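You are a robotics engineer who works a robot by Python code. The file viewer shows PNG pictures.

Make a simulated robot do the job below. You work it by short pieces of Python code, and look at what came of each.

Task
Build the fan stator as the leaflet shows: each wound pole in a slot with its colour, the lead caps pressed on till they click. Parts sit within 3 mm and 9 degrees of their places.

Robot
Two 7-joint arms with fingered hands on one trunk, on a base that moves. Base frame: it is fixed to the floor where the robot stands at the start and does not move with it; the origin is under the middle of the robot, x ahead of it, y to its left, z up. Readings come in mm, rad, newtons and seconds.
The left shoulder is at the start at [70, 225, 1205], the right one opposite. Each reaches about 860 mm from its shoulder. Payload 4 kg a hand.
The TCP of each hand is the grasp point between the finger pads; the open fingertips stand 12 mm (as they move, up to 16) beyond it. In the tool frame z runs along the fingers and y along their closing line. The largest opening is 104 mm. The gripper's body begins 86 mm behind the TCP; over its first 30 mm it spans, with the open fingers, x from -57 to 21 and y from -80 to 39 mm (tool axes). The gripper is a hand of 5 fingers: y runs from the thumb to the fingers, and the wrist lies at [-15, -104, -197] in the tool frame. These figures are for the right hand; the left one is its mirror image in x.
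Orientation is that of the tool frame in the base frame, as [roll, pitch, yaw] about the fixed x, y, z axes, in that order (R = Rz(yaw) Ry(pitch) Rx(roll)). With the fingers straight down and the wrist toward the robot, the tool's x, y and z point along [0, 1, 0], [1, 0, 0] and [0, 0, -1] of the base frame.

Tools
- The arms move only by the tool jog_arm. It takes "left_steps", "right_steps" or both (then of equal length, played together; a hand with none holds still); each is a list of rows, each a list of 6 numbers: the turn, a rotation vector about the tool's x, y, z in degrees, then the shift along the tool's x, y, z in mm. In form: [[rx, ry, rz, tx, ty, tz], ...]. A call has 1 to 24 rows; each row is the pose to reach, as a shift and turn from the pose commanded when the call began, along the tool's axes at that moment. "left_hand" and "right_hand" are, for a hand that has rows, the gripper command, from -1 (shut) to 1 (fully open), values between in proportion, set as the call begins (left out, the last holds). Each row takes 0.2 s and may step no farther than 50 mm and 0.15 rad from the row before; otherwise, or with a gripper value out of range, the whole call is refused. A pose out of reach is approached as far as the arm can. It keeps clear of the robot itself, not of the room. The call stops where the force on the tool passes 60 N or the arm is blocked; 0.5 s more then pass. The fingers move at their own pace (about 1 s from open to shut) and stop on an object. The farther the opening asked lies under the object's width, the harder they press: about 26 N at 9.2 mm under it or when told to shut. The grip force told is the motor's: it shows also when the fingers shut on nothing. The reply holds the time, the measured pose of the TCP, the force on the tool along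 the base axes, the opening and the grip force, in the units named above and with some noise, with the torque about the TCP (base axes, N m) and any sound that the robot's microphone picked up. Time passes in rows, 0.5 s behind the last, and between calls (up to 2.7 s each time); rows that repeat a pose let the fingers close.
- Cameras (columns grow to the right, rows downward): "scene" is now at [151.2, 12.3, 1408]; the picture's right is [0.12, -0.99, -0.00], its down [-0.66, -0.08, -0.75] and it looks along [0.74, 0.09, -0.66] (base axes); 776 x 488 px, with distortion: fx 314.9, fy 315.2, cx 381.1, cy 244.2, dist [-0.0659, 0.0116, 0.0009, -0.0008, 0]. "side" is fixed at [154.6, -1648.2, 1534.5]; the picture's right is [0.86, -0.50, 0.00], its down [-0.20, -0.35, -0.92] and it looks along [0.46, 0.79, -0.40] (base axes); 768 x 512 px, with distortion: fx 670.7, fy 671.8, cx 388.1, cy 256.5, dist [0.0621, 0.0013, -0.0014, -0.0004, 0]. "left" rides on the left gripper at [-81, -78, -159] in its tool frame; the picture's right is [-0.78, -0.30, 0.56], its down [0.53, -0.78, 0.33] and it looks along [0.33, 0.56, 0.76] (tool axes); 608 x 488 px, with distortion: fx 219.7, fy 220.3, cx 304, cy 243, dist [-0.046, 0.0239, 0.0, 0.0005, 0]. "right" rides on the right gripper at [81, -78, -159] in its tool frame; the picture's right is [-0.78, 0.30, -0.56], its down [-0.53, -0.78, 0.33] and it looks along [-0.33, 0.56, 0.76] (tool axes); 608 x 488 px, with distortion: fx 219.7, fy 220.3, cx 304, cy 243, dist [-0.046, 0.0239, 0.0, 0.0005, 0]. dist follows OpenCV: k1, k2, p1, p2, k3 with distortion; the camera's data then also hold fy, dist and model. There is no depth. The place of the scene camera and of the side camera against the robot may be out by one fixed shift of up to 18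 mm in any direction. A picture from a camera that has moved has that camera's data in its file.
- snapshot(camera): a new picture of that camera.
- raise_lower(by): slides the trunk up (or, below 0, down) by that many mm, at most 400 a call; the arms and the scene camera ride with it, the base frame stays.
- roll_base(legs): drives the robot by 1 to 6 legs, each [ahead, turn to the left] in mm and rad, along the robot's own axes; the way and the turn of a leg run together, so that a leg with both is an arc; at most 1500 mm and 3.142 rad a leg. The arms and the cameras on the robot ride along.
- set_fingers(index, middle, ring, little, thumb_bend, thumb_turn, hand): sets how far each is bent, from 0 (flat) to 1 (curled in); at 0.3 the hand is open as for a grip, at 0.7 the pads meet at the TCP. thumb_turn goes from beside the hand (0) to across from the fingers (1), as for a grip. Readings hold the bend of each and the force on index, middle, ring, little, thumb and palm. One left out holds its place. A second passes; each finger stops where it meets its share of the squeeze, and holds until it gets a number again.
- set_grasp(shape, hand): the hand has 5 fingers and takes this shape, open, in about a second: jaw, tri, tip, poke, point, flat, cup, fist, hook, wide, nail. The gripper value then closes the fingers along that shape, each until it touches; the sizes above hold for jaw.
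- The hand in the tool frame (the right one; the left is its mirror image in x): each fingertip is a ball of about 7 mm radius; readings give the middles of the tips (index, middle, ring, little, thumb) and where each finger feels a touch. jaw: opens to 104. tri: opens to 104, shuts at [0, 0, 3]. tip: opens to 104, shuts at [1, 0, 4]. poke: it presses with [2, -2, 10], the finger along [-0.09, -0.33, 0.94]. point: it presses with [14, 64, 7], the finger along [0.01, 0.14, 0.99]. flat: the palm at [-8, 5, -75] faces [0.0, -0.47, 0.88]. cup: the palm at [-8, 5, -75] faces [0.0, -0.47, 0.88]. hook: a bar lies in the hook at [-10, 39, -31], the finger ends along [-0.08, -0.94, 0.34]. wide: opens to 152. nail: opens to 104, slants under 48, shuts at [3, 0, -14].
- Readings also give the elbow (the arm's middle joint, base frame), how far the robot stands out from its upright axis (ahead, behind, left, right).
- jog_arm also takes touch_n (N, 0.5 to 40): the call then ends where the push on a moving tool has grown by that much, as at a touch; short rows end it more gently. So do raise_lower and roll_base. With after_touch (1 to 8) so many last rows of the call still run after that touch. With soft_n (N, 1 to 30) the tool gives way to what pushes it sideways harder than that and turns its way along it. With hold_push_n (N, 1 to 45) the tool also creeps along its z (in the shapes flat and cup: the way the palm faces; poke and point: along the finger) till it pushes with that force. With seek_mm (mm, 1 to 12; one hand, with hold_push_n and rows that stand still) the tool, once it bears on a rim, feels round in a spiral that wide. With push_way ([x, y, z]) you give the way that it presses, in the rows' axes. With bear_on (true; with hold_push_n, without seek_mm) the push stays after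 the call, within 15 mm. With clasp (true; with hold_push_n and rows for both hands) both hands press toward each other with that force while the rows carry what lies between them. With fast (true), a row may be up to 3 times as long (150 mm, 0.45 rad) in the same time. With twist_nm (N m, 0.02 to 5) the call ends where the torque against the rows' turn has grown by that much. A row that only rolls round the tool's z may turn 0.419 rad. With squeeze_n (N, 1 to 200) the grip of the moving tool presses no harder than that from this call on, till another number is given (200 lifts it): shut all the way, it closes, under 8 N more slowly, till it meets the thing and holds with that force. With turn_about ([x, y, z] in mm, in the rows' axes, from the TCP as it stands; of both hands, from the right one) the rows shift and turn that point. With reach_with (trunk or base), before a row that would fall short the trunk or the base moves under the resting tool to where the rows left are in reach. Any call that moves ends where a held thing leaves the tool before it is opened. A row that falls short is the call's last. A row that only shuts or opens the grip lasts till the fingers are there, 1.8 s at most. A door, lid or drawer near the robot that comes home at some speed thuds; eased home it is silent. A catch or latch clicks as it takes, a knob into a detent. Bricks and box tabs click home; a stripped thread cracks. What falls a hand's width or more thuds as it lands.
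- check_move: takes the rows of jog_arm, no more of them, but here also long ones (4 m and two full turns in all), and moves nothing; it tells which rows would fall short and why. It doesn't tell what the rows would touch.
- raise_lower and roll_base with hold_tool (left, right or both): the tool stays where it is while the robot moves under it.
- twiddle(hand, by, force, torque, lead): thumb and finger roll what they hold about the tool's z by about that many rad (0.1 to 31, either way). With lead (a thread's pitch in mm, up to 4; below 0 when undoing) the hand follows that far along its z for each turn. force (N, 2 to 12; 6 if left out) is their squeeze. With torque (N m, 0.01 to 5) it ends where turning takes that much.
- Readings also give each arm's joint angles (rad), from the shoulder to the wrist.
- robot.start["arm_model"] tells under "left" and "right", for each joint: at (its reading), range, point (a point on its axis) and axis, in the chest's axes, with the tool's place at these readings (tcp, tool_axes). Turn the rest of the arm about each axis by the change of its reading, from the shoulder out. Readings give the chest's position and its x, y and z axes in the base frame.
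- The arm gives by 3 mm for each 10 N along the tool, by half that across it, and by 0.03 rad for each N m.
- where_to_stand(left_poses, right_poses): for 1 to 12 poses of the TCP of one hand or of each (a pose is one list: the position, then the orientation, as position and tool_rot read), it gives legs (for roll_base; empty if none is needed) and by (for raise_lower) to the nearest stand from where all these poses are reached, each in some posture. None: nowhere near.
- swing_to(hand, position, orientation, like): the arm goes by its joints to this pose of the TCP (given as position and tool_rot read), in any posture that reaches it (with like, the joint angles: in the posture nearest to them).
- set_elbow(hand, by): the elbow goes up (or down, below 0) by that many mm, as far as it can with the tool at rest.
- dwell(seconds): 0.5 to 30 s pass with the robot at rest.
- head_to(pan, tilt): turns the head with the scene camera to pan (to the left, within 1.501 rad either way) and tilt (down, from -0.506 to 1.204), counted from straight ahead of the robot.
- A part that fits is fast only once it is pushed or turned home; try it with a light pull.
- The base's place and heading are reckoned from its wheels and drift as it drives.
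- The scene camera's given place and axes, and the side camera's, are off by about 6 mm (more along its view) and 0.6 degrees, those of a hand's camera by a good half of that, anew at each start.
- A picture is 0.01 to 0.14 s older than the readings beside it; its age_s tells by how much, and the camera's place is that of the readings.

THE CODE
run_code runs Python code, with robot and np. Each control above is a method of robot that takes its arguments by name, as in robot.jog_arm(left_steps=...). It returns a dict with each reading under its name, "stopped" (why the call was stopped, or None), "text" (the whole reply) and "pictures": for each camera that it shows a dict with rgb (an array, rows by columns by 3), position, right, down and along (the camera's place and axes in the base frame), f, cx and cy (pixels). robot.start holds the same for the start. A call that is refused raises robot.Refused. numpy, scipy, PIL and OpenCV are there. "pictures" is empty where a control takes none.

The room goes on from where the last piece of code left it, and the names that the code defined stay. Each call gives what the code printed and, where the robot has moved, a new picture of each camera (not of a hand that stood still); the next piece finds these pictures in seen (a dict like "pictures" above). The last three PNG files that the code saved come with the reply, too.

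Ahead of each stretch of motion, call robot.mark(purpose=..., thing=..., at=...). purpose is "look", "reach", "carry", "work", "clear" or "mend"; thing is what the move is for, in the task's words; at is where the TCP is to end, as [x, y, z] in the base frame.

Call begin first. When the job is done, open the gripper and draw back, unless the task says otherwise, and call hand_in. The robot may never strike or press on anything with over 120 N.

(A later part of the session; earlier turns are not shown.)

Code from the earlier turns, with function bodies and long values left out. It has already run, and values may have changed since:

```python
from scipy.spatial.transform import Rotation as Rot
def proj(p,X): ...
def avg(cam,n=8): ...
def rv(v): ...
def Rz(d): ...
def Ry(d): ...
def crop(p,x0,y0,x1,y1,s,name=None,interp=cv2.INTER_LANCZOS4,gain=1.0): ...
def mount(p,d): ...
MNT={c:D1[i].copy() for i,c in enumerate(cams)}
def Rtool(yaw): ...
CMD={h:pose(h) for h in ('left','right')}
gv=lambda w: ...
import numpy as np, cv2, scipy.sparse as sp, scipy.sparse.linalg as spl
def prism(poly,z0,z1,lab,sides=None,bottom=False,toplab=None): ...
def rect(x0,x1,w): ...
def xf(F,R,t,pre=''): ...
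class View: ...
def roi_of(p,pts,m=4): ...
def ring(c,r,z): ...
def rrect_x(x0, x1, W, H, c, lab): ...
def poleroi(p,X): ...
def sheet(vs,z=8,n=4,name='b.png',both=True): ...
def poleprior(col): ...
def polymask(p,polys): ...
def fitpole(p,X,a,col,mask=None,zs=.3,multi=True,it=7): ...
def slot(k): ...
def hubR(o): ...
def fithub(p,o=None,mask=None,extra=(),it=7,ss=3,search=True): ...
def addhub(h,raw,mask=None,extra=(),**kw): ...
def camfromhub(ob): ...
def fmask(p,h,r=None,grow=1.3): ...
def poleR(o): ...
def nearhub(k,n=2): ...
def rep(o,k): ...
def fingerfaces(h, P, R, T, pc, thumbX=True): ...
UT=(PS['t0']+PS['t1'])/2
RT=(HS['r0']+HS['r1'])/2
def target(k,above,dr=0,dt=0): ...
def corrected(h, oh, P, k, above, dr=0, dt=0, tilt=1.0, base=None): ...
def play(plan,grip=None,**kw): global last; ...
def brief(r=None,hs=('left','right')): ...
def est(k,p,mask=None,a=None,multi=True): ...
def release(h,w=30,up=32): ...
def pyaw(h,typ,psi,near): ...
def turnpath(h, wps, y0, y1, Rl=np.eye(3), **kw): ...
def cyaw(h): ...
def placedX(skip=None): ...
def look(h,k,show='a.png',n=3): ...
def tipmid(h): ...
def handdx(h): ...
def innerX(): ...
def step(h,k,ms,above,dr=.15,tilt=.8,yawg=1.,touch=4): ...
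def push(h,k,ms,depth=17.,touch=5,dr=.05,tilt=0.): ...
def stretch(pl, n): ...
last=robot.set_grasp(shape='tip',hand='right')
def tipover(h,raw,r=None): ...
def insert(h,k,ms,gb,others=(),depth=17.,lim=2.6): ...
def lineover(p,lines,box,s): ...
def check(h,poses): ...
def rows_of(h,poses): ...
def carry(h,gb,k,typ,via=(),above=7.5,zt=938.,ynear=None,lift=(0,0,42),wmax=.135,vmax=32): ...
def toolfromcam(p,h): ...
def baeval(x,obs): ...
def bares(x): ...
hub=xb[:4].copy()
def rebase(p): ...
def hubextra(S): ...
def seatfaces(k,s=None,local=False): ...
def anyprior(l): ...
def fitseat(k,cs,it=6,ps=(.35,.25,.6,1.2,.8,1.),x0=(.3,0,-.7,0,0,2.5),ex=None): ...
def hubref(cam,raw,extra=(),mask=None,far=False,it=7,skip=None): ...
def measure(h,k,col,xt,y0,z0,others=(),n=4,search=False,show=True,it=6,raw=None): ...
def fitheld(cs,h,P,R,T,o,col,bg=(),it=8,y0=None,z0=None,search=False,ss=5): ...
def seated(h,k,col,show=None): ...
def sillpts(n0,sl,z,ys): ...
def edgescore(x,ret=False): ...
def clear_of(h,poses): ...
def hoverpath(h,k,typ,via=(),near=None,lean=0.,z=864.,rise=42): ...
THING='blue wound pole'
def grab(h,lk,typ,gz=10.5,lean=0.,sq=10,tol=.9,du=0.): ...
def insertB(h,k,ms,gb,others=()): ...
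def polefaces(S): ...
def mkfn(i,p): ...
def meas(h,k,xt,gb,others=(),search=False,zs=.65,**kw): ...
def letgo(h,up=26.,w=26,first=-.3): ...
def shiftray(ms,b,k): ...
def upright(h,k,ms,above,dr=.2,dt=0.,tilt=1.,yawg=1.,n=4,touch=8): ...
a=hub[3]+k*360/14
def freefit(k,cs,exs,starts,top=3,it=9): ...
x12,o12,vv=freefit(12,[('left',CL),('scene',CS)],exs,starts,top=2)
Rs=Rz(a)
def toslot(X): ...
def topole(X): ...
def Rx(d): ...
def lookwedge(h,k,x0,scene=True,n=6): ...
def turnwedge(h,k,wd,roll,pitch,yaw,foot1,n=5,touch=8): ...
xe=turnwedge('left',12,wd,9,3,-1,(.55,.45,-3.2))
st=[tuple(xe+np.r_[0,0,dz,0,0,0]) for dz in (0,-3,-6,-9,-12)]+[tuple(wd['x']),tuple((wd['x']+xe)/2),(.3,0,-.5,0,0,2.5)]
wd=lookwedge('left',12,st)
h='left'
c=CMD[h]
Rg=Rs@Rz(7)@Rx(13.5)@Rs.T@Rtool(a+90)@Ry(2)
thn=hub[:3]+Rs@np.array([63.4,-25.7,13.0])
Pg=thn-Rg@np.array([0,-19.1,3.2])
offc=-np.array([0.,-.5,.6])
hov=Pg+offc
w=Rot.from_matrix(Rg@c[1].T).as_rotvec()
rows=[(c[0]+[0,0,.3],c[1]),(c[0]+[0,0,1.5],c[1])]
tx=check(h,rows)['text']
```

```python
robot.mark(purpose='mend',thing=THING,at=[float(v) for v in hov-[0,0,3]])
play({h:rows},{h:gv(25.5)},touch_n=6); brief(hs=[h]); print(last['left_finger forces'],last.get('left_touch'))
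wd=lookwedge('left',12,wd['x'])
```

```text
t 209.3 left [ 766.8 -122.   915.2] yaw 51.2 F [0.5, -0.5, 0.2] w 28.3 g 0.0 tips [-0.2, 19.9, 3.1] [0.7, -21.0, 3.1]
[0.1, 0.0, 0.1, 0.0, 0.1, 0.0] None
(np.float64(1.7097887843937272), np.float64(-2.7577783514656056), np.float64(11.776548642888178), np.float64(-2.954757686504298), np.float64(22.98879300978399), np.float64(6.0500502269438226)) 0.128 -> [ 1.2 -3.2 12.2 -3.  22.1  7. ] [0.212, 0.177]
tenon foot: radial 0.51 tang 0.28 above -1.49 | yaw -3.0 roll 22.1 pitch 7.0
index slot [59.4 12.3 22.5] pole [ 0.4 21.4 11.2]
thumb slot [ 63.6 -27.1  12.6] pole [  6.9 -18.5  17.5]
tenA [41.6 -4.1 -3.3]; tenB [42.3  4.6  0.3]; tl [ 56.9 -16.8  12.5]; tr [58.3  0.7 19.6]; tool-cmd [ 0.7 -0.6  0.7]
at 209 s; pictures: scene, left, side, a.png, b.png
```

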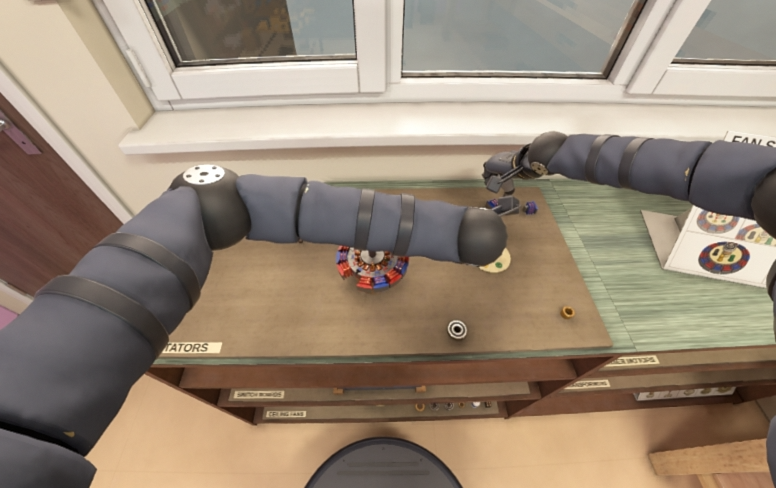

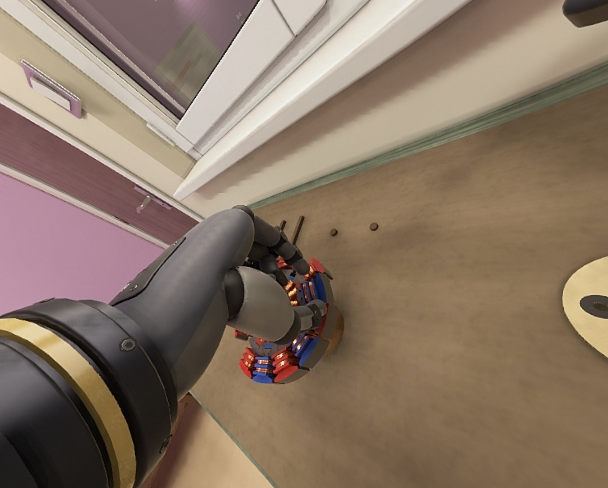

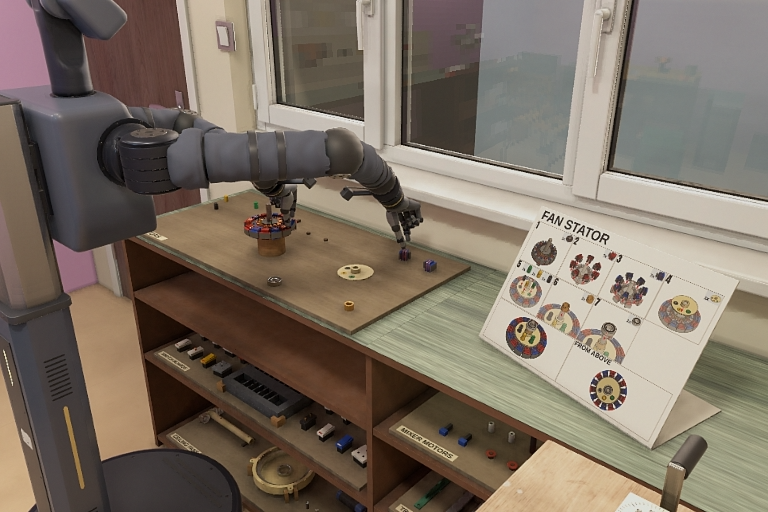

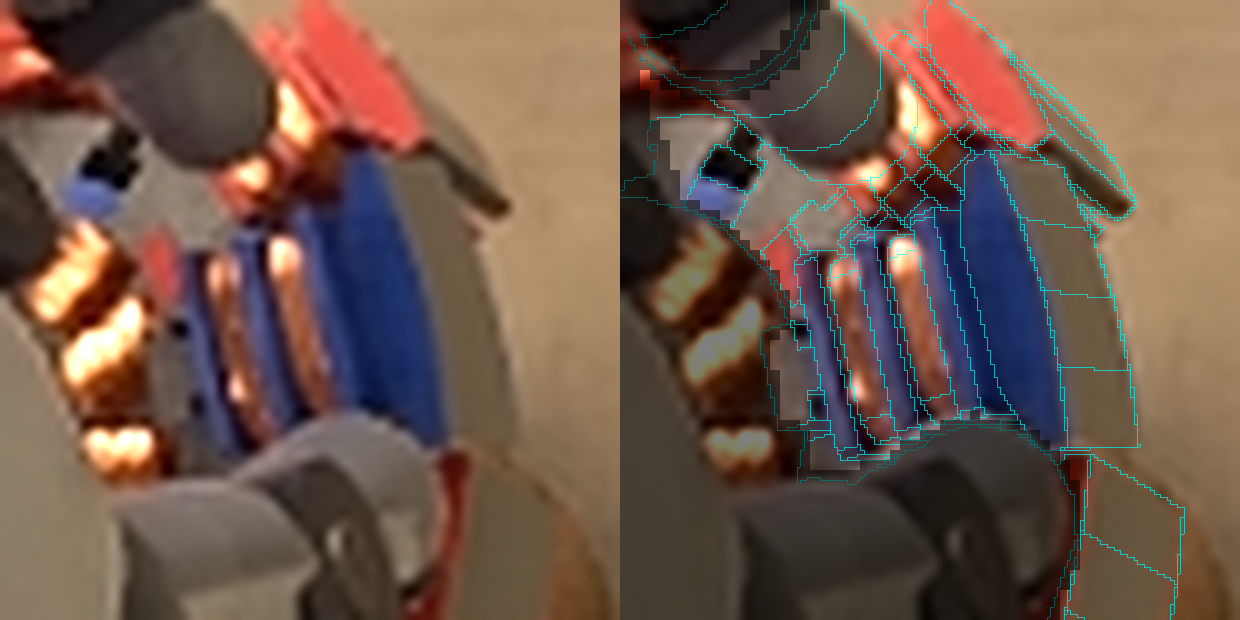

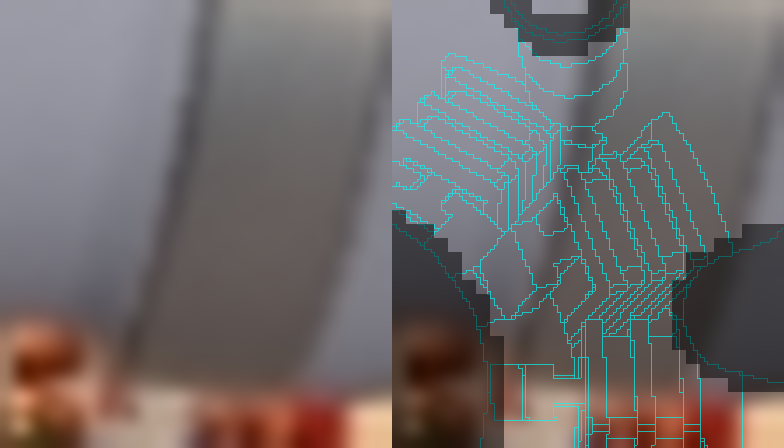

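```python
c=CMD[h]; play({h:[(c[0]-[0,0,z],c[1]) for z in (1.4,2.8,4.2)]},touch_n=4); brief(hs=[h]); print(last['left_finger forces'],last.get('left_touch'))
wd=lookwedge('left',12,wd['x'],scene=False)
```

```text
t 210.3 left [ 767.1 -121.   912.2] yaw 51.0 F [0.7, -1.1, 0.5] w 28.3 g 0.1 tips [-0.2, 19.9, 3.1] [0.7, -21.0, 3.1]
[0.0, 0.0, 0.0, 0.0, 0.1, 0.0] None
(np.float64(1.1925755715966617), np.float64(-3.176255165660641), np.float64(12.239541798048615), np.float64(-3.0241471665618294), np.float64(22.119279586384273), np.float64(6.980636849726325)) 0.1 -> [ 1.9 -3.2 12.9 -3.4 23.4  6.6] [0.186]
tenon foot: radial 1.31 tang 0.53 above -0.82 | yaw -3.4 roll 23.4 pitch 6.6
index slot [60.2 12.2 18.8] pole [ 1.  19.8  6.8]
thumb slot [ 64.4 -27.3   9.1] pole [  7.7 -19.9  14.1]
tenA [42.4 -3.8 -2.7]; tenB [43.1  4.8  1. ]; tl [ 57.5 -17.   12.9]; tr [58.9  0.3 20.4]; tool-cmd [ 1.1 -1.3  1.3]
at 210 s; pictures: scene, left, side, a.png
```

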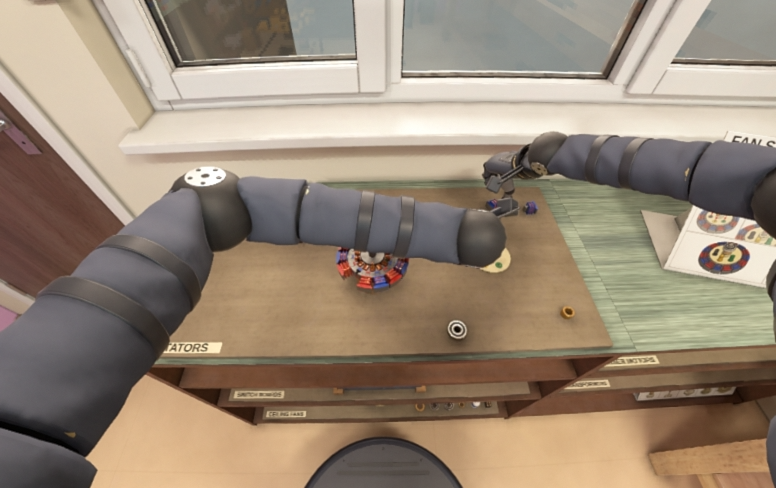

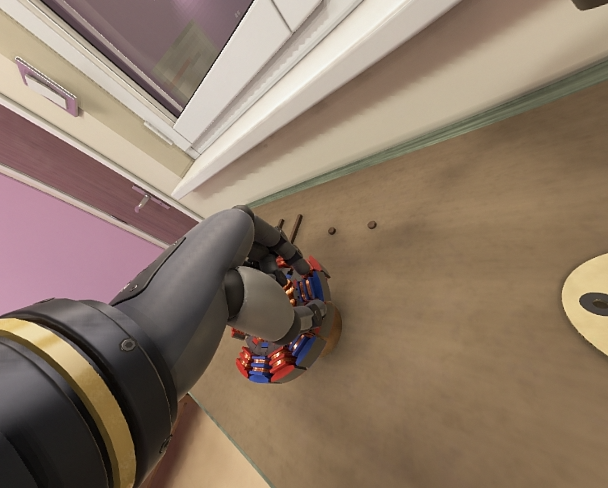

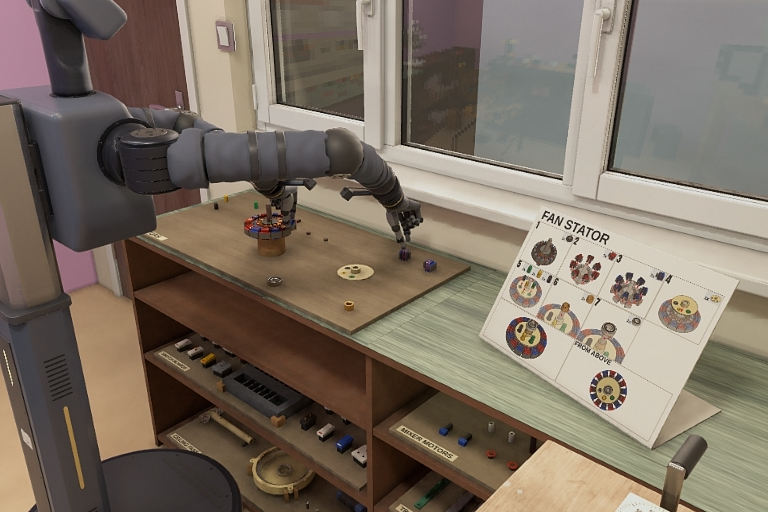

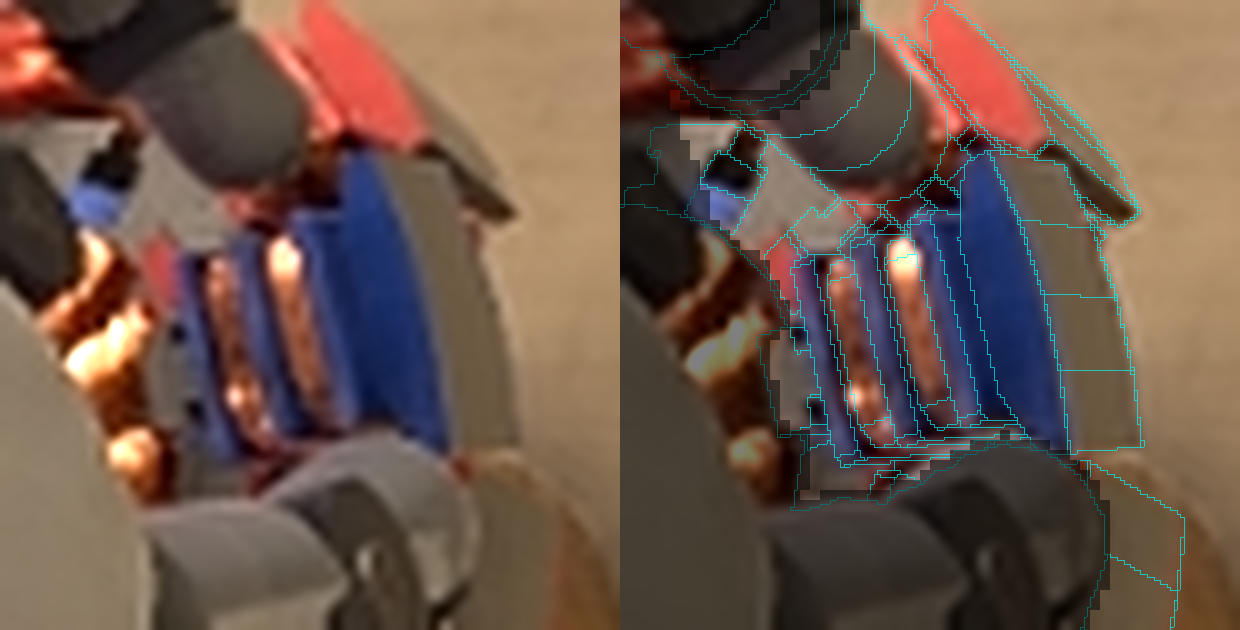

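```python
c=CMD[h]; play({h:[(c[0],c[1])]},{h:-1},squeeze_n=9); brief(hs=[h]); print(last['left_finger forces'],last.get('left_touch'),'F slot',(np.array(last[h+'_contact_force'])@Rs).round(1))
wd=lookwedge('left',12,wd['x'],scene=False)
```

```text
t 211.8 left [ 767.3 -120.7  912.1] yaw 51.0 F [1.5, -0.1, 0.6] w 19.2 g 4.7 tips [-1.3, 12.7, 3.8] [-1.0, -18.3, 2.9]
[3.6, 0.0, 0.0, 0.1, 4.1, 0.0] [[-0.3, 7.9, 5.2], None, None, None, [2.0, -16.3, 7.6]] F slot [1.1 1.  0.6]
(np.float64(1.9168609556558336), np.float64(-3.1712300328969), np.float64(12.940312892203409), np.float64(-3.3634385883431914), np.float64(23.394634260384876), np.float64(6.576919782228661)) 0.091 -> [ 1.6 -3.  12.8 -5.9 26.2  7.6] [0.166]
tenon foot: radial 1.12 tang 1.56 above -0.56 | yaw -5.9 roll 26.2 pitch 7.6
index slot [61.9  6.1 16.2] pole [ 3.  13.7  6.5]
thumb slot [ 65.6 -24.    9.7] pole [  9.7 -15.5  14.5]
tenA [42.  -2.6 -2.6]; tenB [43.1  5.7  1.5]; tl [ 56.7 -17.2  12. ]; tr [59.  -0.4 20.3]; tool-cmd [ 1.3 -0.8  1.1]
at 212 s; pictures: scene, left, side, a.png
```

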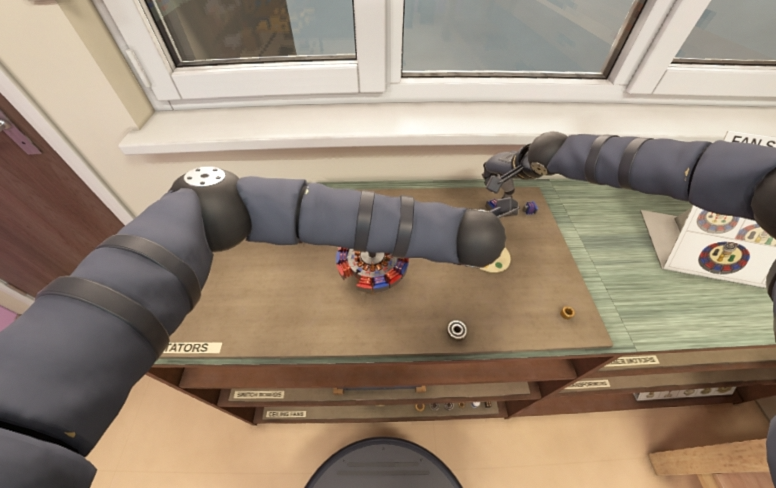

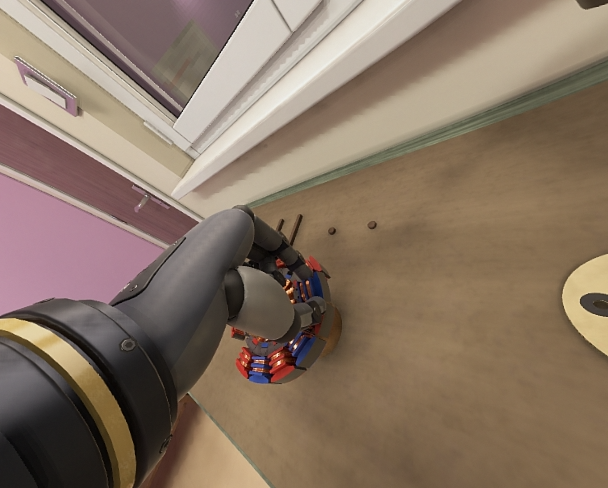

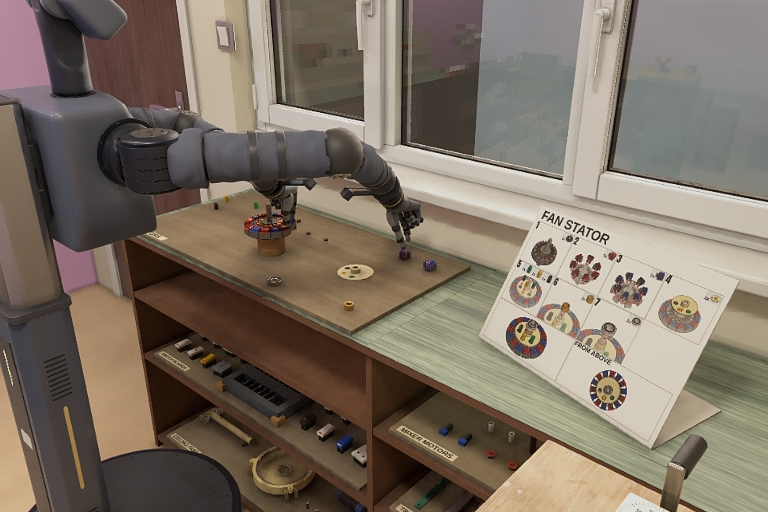

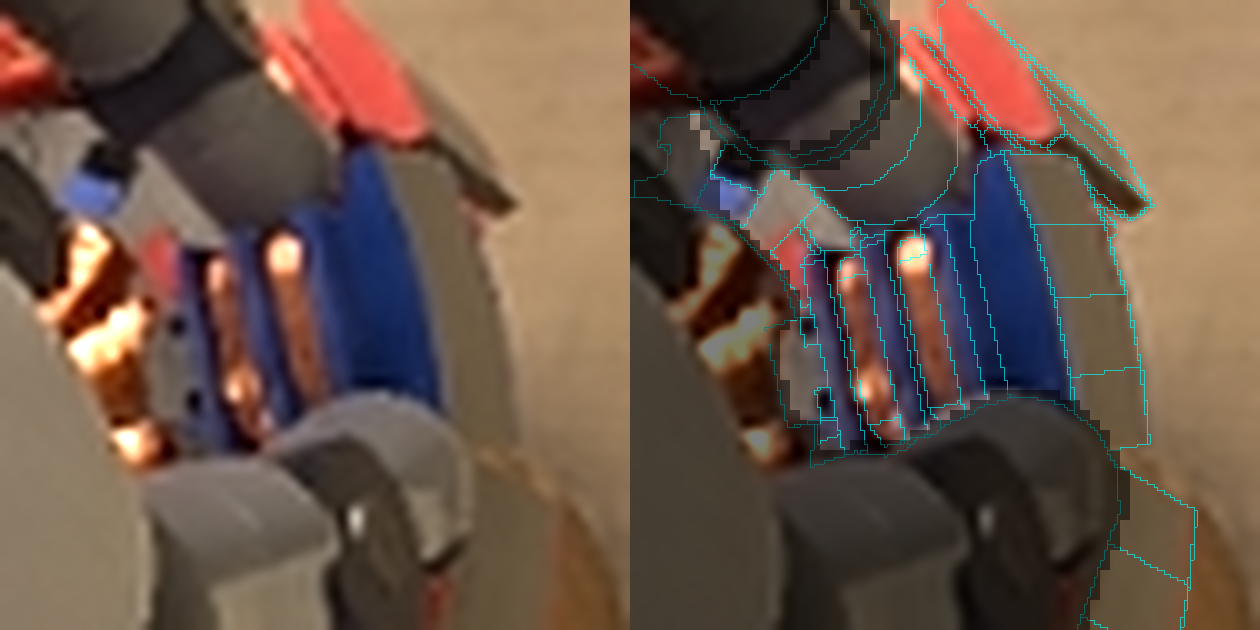

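```python
last=robot.dwell(seconds=.6); brief(hs=[h]); print(last['left_finger forces'],last.get('left_touch'),'F slot',(np.array(last[h+'_contact_force'])@Rs).round(1))
wd=lookwedge('left',12,wd['x'],scene=False)
sd=avg('side',10); uv=proj(sd,wd['o'][:3])[0].astype(int); crop(sd,uv[0]-25,uv[1]-25,uv[0]+25,uv[1]+25,16,'b.png',gain=1.4)
```

```text
t 212.4 left [ 767.3 -120.8  912.3] yaw 51.0 F [1.2, -0.8, -0.3] w 16.6 g 5.7 tips [-1.3, 12.7, 3.8] [-1.0, -18.3, 2.9]
[4.6, 0.1, 0.0, 0.0, 4.7, 0.1] [[0.1, 8.2, 5.6], None, None, None, [1.9, -15.8, 8.6]] F slot [ 1.4  0.3 -0.3]
(np.float64(1.619293635211711), np.float64(-3.0471176089505), np.float64(12.809074918894158), np.float64(-5.925541802998147), np.float64(26.16238615528054), np.float64(7.575927133171881)) 0.082 -> [ 1.6 -3.2 12.6 -5.4 24.6  7.3] [0.158]
tenon foot: radial 1.08 tang 1.16 above -0.88 | yaw -5.4 roll 24.6 pitch 7.3
index slot [62.   5.9 16.5] pole [ 3.1 13.8  7.3]
thumb slot [ 65.7 -24.1  10. ] pole [  9.6 -15.7  14.5]
tenA [42.  -3.1 -2.8]; tenB [43.   5.4  1.1]; tl [ 56.8 -17.1  12.2]; tr [58.9 -0.1 20.1]; tool-cmd [ 1.3 -1.   1.4]
at 212 s; pictures: scene, side, a.png, b.png
```

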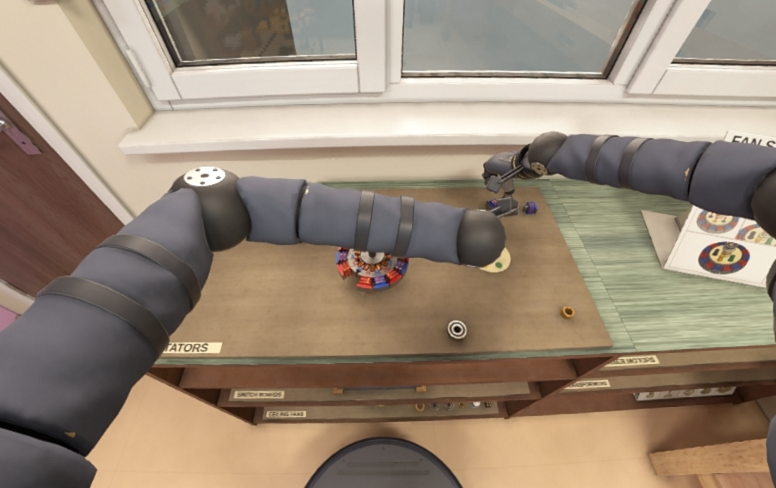

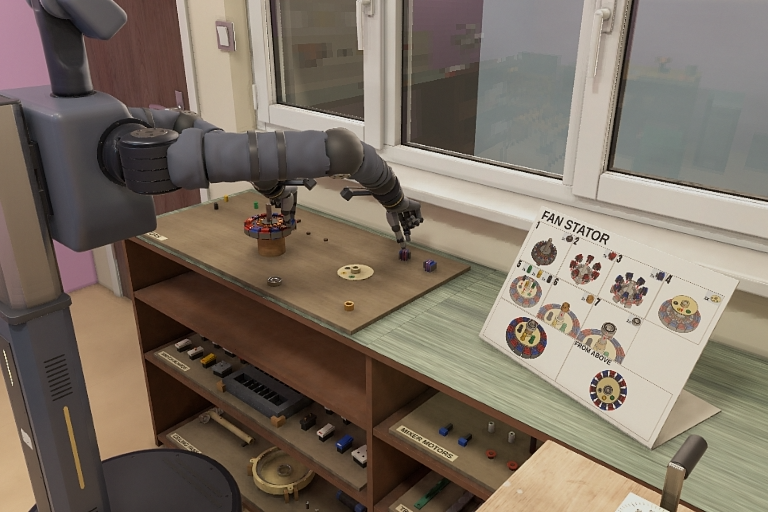

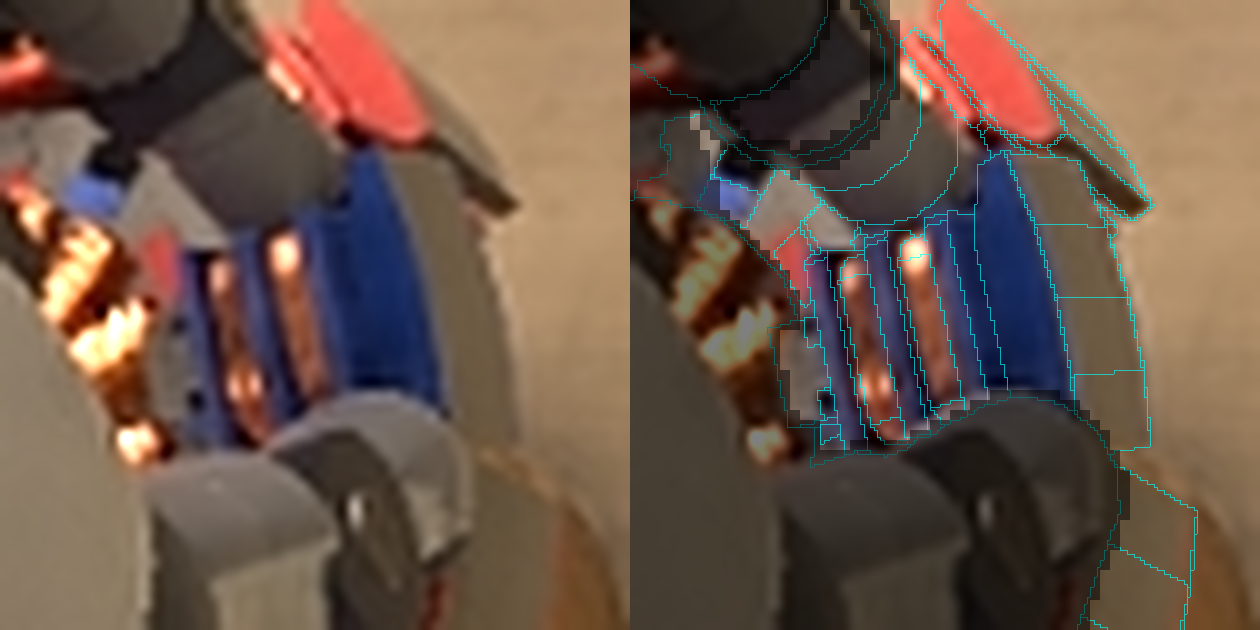

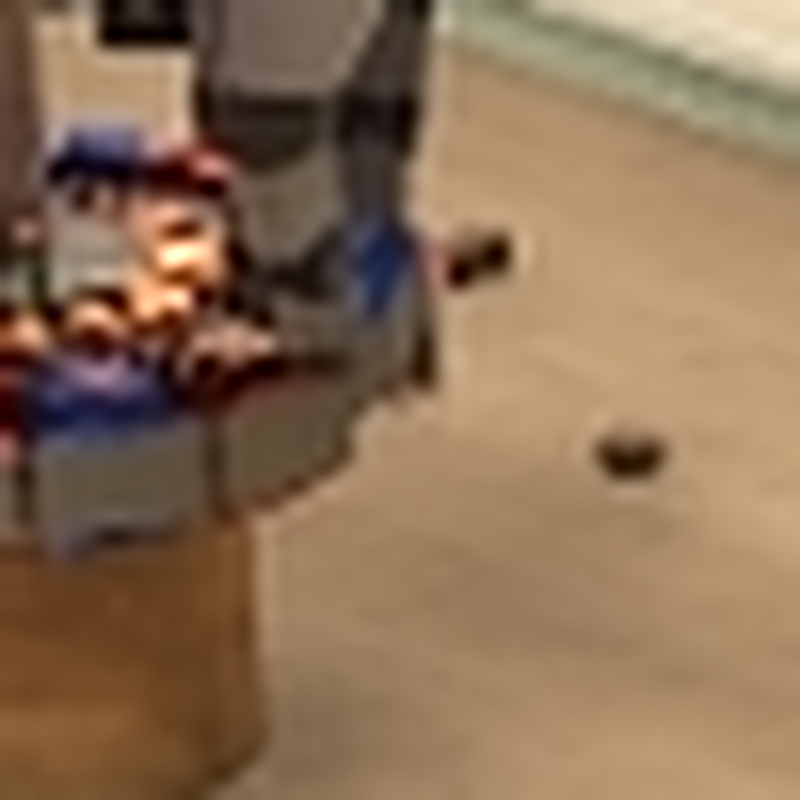

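```python
P,R,T=wd['P'],wd['R'],wd['T']; c=CMD[h]; ic=P+R@np.array([0,8.,5.]); rows=[]
for t in (.5,1.):
    D=Rs@Rz(-5.5*t)@Rx(-2.2*t)@Rs.T; Pn=ic+D@(P-ic)+Rs@np.array([-.4,0,0])*t; rows.append((c[0]+Pn-P,D@c[1]))
print(toslot(Pn+D@R@T[4]).round(1))
play({h:rows+[rows[-1]]*2},touch_n=7); brief(hs=[h]); print(last['left_finger forces'],last.get('left_touch'),'F slot',(np.array(last[h+'_contact_force'])@Rs).round(1))
wd=lookwedge('left',12,wd['x'],scene=False)
```

```text
[[ 62.8 -24.6  11. ]]
t 213.3 left [ 766.9 -121.1  911.6] yaw 45.7 F [3.8, -1.4, 0.3] w 17.1 g 8.8 tips [-0.9, 12.5, 3.7] [-3.4, -17.3, 2.8]
[7.4, 0.0, 0.2, 0.0, 8.2, 0.0] [[-0.5, 8.7, 4.6], None, None, None, [0.4, -15.5, 9.4]] F slot [3.6 1.8 0.3]
(np.float64(1.6201203208844848), np.float64(-3.155704052118714), np.float64(12.632465845754473), np.float64(-5.383304435964605), np.float64(24.646291348329143), np.float64(7.316674600338683)) 0.07 -> [ 2.2 -3.9 14.1 -6.8 28.5  8.4] [0.127]
tenon foot: radial 1.70 tang 1.16 above 1.07 | yaw -6.8 roll 28.5 pitch 8.4
index slot [61.9  5.6 16.3] pole [ 2.3 13.7  4.6]
thumb slot [ 65.5 -23.6  11. ] pole [  9.  -13.7  14.5]
tenA [42.5 -2.9 -1.2]; tenB [43.8  5.2  3.3]; tl [ 57.1 -18.3  12.7]; tr [59.7 -1.9 21.7]; tool-cmd [ 1.4 -1.2  1.3]
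at 213 s; pictures: scene, left, side, a.png
```

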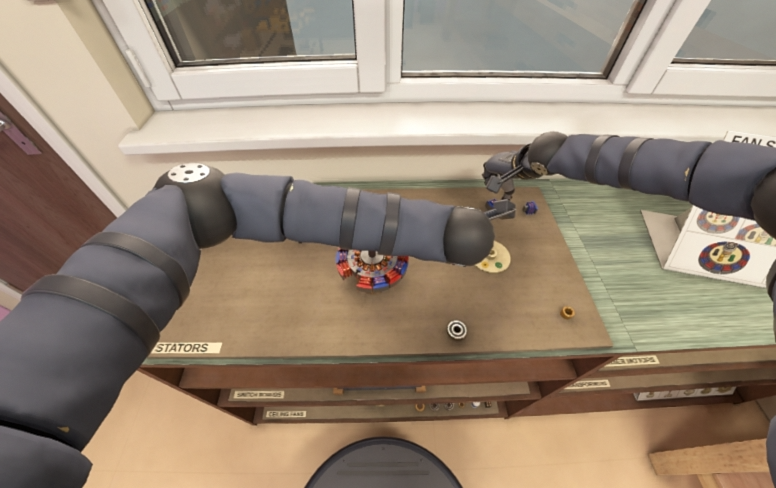

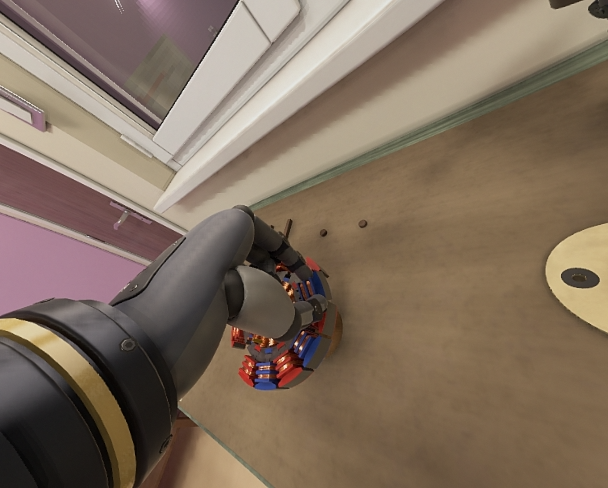

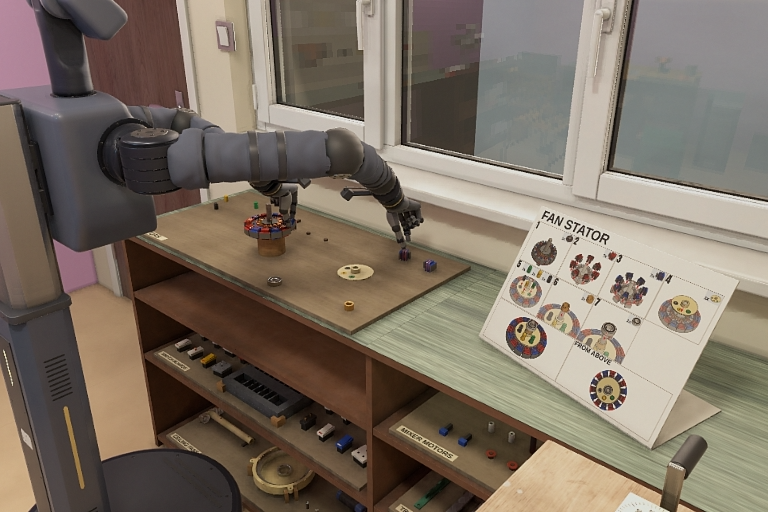

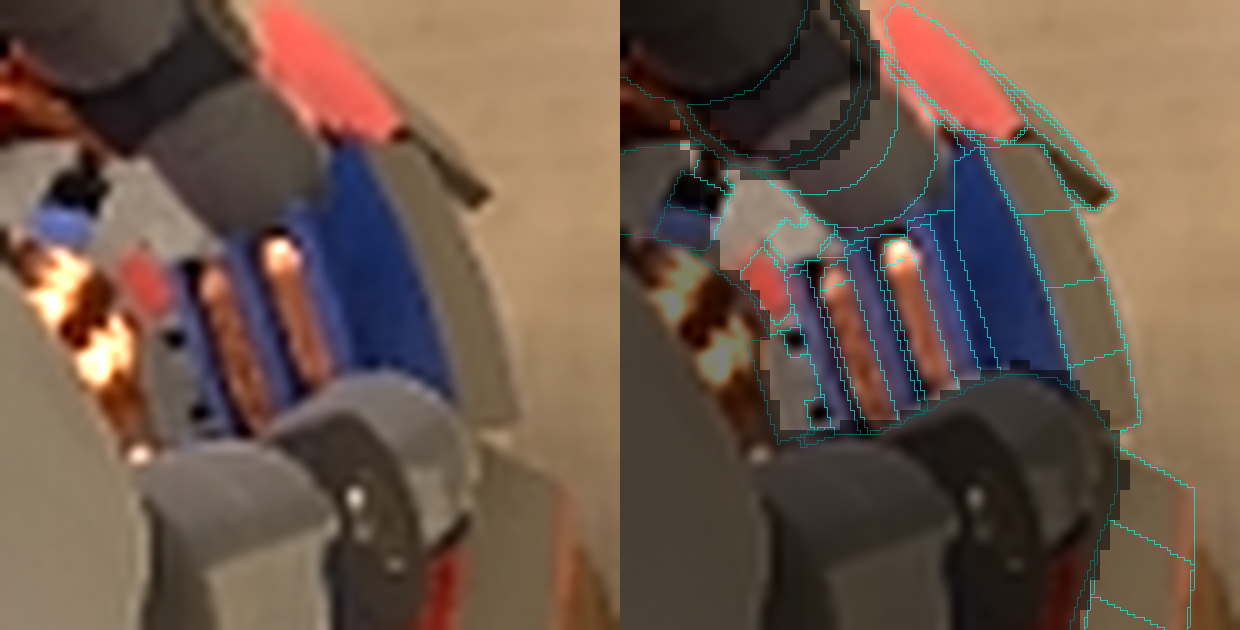

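```python
P,R,T=wd['P'],wd['R'],wd['T']; c=CMD[h]
Rg=Rs@Rz(-2)@Rx(1.5)@Rs.T@Rtool(a+90)@Ry(7); print((Rs.T@Rg).round(2))
thn=hub[:3]+Rs@np.array([53.3,-27.0,15.2]); Pg=thn-Rg@np.array([0,-20.,3.1]); offc=-np.array([.3,-.9,1.4]); hov=Pg+offc
w=Rot.from_matrix(Rg@c[1].T).as_rotvec(); up=np.array([0,0,5.5]); rows=[(c[0]+[0,0,.3],c[1]),(c[0]+[0,0,1.5],c[1]),(c[0]+up,c[1])]
for t in (.35,.75,1.):
    rows.append((c[0]+up+(hov-c[0]-up)*t+[0,0,2.5*np.sin(np.pi*t)],rv(w*t)@c[1]))
tx=check(h,rows)['text']; print(np.degrees(np.linalg.norm(w)),tx[:22])
for p_,R_ in rows: print(toslot(p_-offc+R_@np.array([0,-20.,3.1])).round(1),toslot(p_-offc+R_@np.array([0,19.6,3.4])).round(1))
if tx.startswith('every'):
    robot.mark(purpose='mend',thing=THING,at=[float(v) for v in hov-[0,0,2]])
    play({h:rows},{h:gv(25.5)}); brief(hs=[h]); print(last['left_finger forces'],last.get('left_touch'))
    wd=lookwedge('left',12,[tuple(x12),tuple(wd['x']),(1.4,-3.1,12.1,-2.2,20.3,6.),(.3,0,-.5,0,0,2.5)])
```

```text
[[-0.99  0.03 -0.12]
 [ 0.03  1.    0.03]
 [ 0.12  0.03 -0.99]]
  clearance sill, shaft (204.6, 13.5)
11.26129191965509 every row is in reach

[[ 60.9 -27.   10.8]] [[60.  11.9 18.3]]
[[ 60.9 -27.   12. ]] [[60.  11.9 19.5]]
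[[ 60.9 -27.   16. ]] [[60.  11.9 23.5]]
[[ 58.2 -27.1  17.9]] [[58.1 12.2 23.1]]
[[ 55.2 -27.1  17.2]] [[56.  12.5 19.6]]
[[ 53.3 -27.   15.2]] [[54.6 12.6 15.9]]
t 215.7 left [ 761.7 -114.9  913.4] yaw 42.0 F [-0.5, 0.4, -0.1] w 27.1 g 0.0 tips [0.2, 20.3, 3.3] [0.1, -20.8, 2.3]
[0.1, 0.0, 0.1, 0.1, 0.0, 0.0] None
(1.4, -3.1, 12.1, -2.2, 20.3, 6.0) 0.114 -> [ 1.4 -2.9 12.7 -2.1 23.3  6.6] [0.206, 0.341]
tenon foot: radial 0.67 tang 0.43 above -1.11 | yaw -2.1 roll 23.3 pitch 6.6
index slot [54.  14.  15.8] pole [-4.  19.8  3.2]
thumb slot [ 53.1 -27.1  15.3] pole [ -4.3 -18.2  19. ]
tenA [41.8 -3.9 -3. ]; tenB [42.4  4.7  0.7]; tl [ 57.2 -16.7  12.6]; tr [58.3  0.6 20.1]; tool-cmd [ 0.5 -0.2  0.9]
at 216 s; pictures: scene, left, side, a.png, b.png
```

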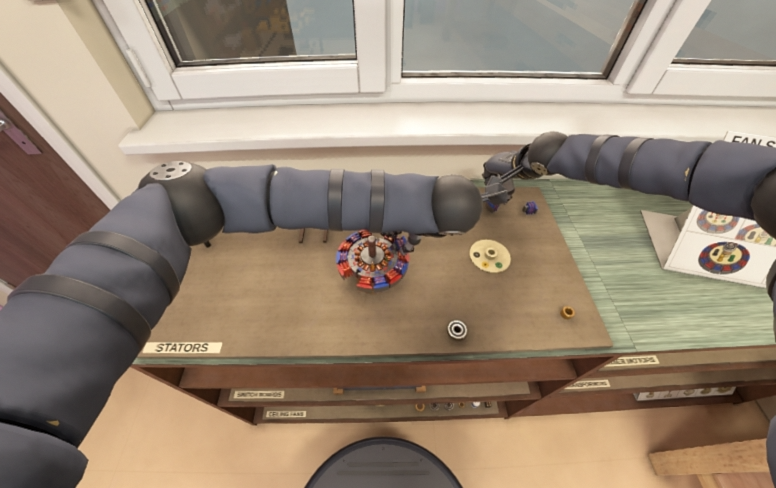

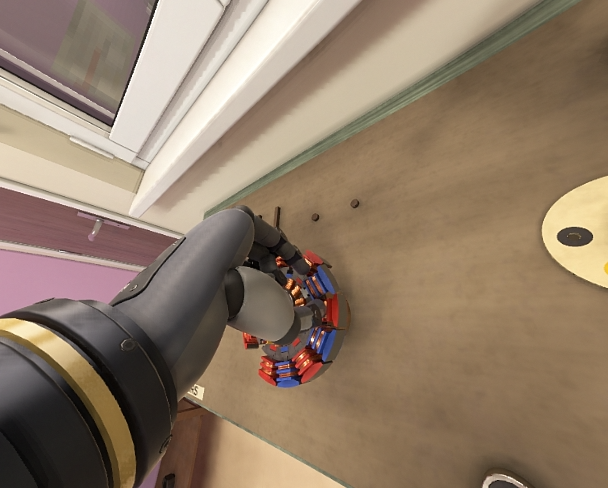

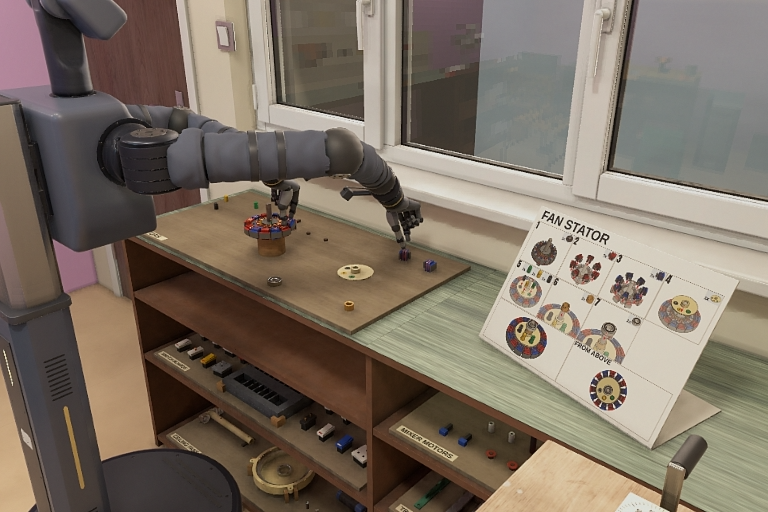

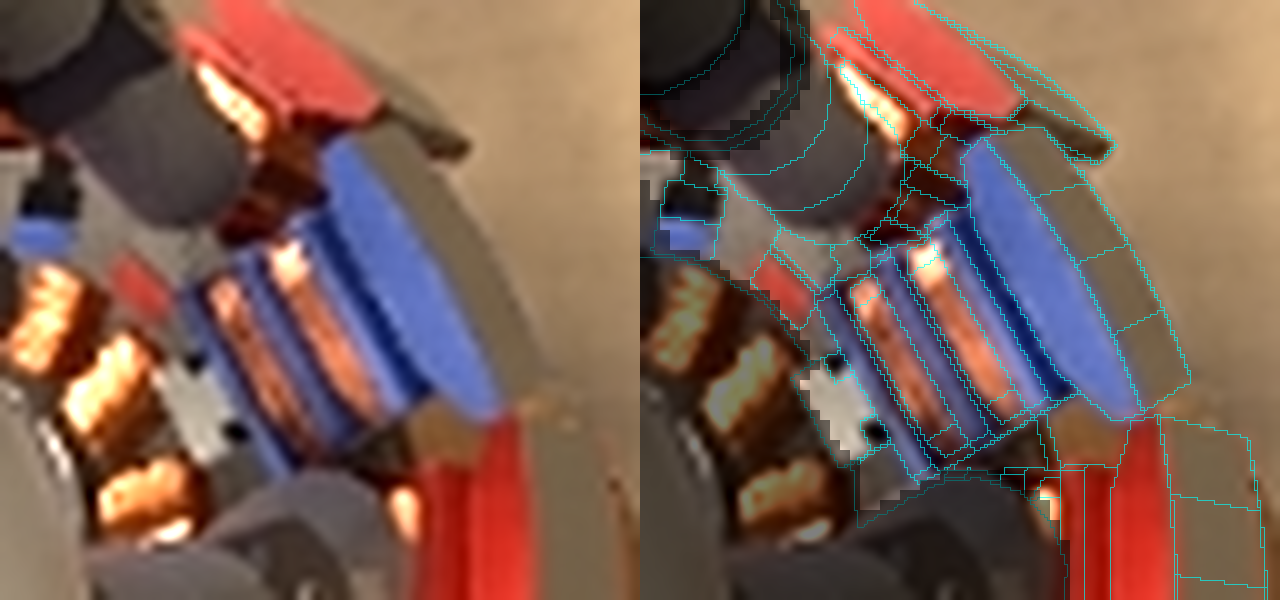

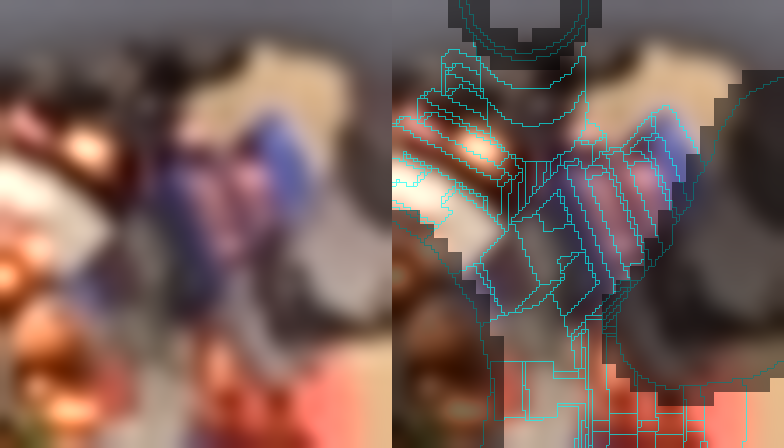

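```python
P,R,T=wd['P'],wd['R'],wd['T']; c=CMD[h]; th=P+R@T[4]; D=Rs@Rx(1.2)@Rs.T; d0=th+D@(P-th)-P
play({h:[(c[0]+d0-[0,0,z],D@c[1]) for z in (1.3,2.6,2.6)]},touch_n=4); brief(hs=[h]); print(last['left_finger forces'],last.get('left_touch'))
raw=avg(h,4); p=mount(raw,MNT[h]); P,R=toolfromcam(p,h); T=np.array(last['left_fingertips']); X,Rt=target(12,-16)
CL=hubref(h,raw,xf(prism(rect(-16,18,34),-14,28,'X','X',toplab='X'),Rt,X)+fingerfaces(h,P,R,T,p['position']))[0]; P,R=toolfromcam(CL,h)
print(toslot(P+R@T[0]).round(1),toslot(P+R@T[4]).round(1))
```

```text
t 216.8 left [ 763.6 -115.3  913.4] yaw 42.0 F [0.9, -0.3, 3.7] w 26.4 g 0.2 tips [0.2, 20.3, 3.3] [-0.1, -20.3, 3.4]
[0.1, 0.0, 0.0, 0.0, 3.8, 0.0] [None, None, None, None, [-4.5, -24.1, 11.9]]
[[54.3 13.9 15.4]] [[ 53.5 -26.7  12.8]]
at 217 s; pictures: scene, side
```

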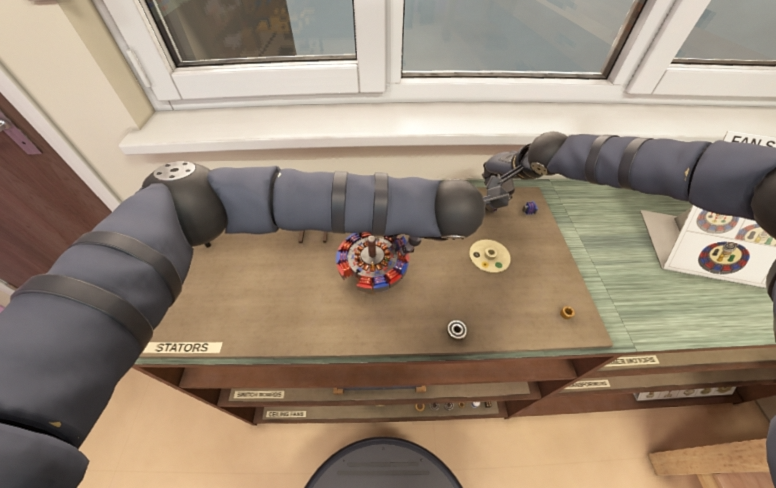

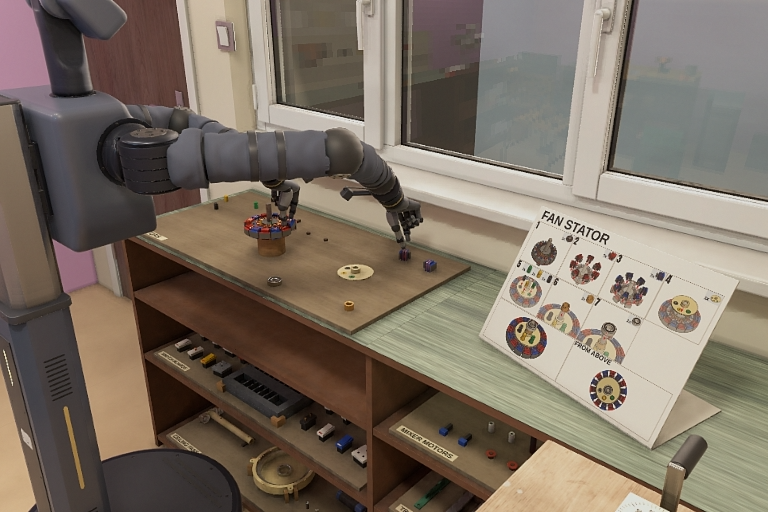

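```python
c=CMD[h]; play({h:[(c[0],c[1])]*3},{h:-1},squeeze_n=10); brief(hs=[h]); print(last['left_finger forces'],last.get('left_touch'),'F slot',(np.array(last[h+'_contact_force'])@Rs).round(1))
wd=lookwedge('left',12,[tuple(wd['x']),(1.4,-2,12.7,-2,15,6),(1.4,-1,13,-2,8,5)])
```

```text
t 218.1 left [ 763.5 -115.5  913.5] yaw 42.0 F [-0.6, -0.9, 2.6] w 13.5 g 4.8 tips [-0.3, 14.2, 4.4] [-0.3, -16.0, 2.3]
[5.9, 0.0, 0.0, 0.1, 6.1, 0.0] [[-0.3, 9.8, 6.3], None, None, None, [0.2, -12.0, 6.4]] F slot [ 0.2 -1.1  2.6]
(np.float64(1.3624896212986783), np.float64(-2.9336622551712757), np.float64(12.65380091114516), np.float64(-2.0637256235222625), np.float64(23.26924083435229), np.float64(6.593506006820023)) 0.103 -> [ 1.6 -2.9 12.4 -2.4 24.7  6.9] [0.172, 0.315]
tenon foot: radial 0.89 tang 0.66 above -1.22 | yaw -2.4 roll 24.7 pitch 6.9
index slot [54.6  7.6 14.1] pole [-3.4 13.5  4.1]
thumb slot [ 54.  -22.6  14.5] pole [ -3.5 -13.8  17.1]
tenA [42.  -3.6 -3.2]; tenB [42.6  4.9  0.7]; tl [ 57.4 -16.9  12. ]; tr [58.6  0.2 19.9]; tool-cmd [ 0.6 -0.7  2.5]
at 218 s; pictures: scene, left, side, a.png, b.png
```

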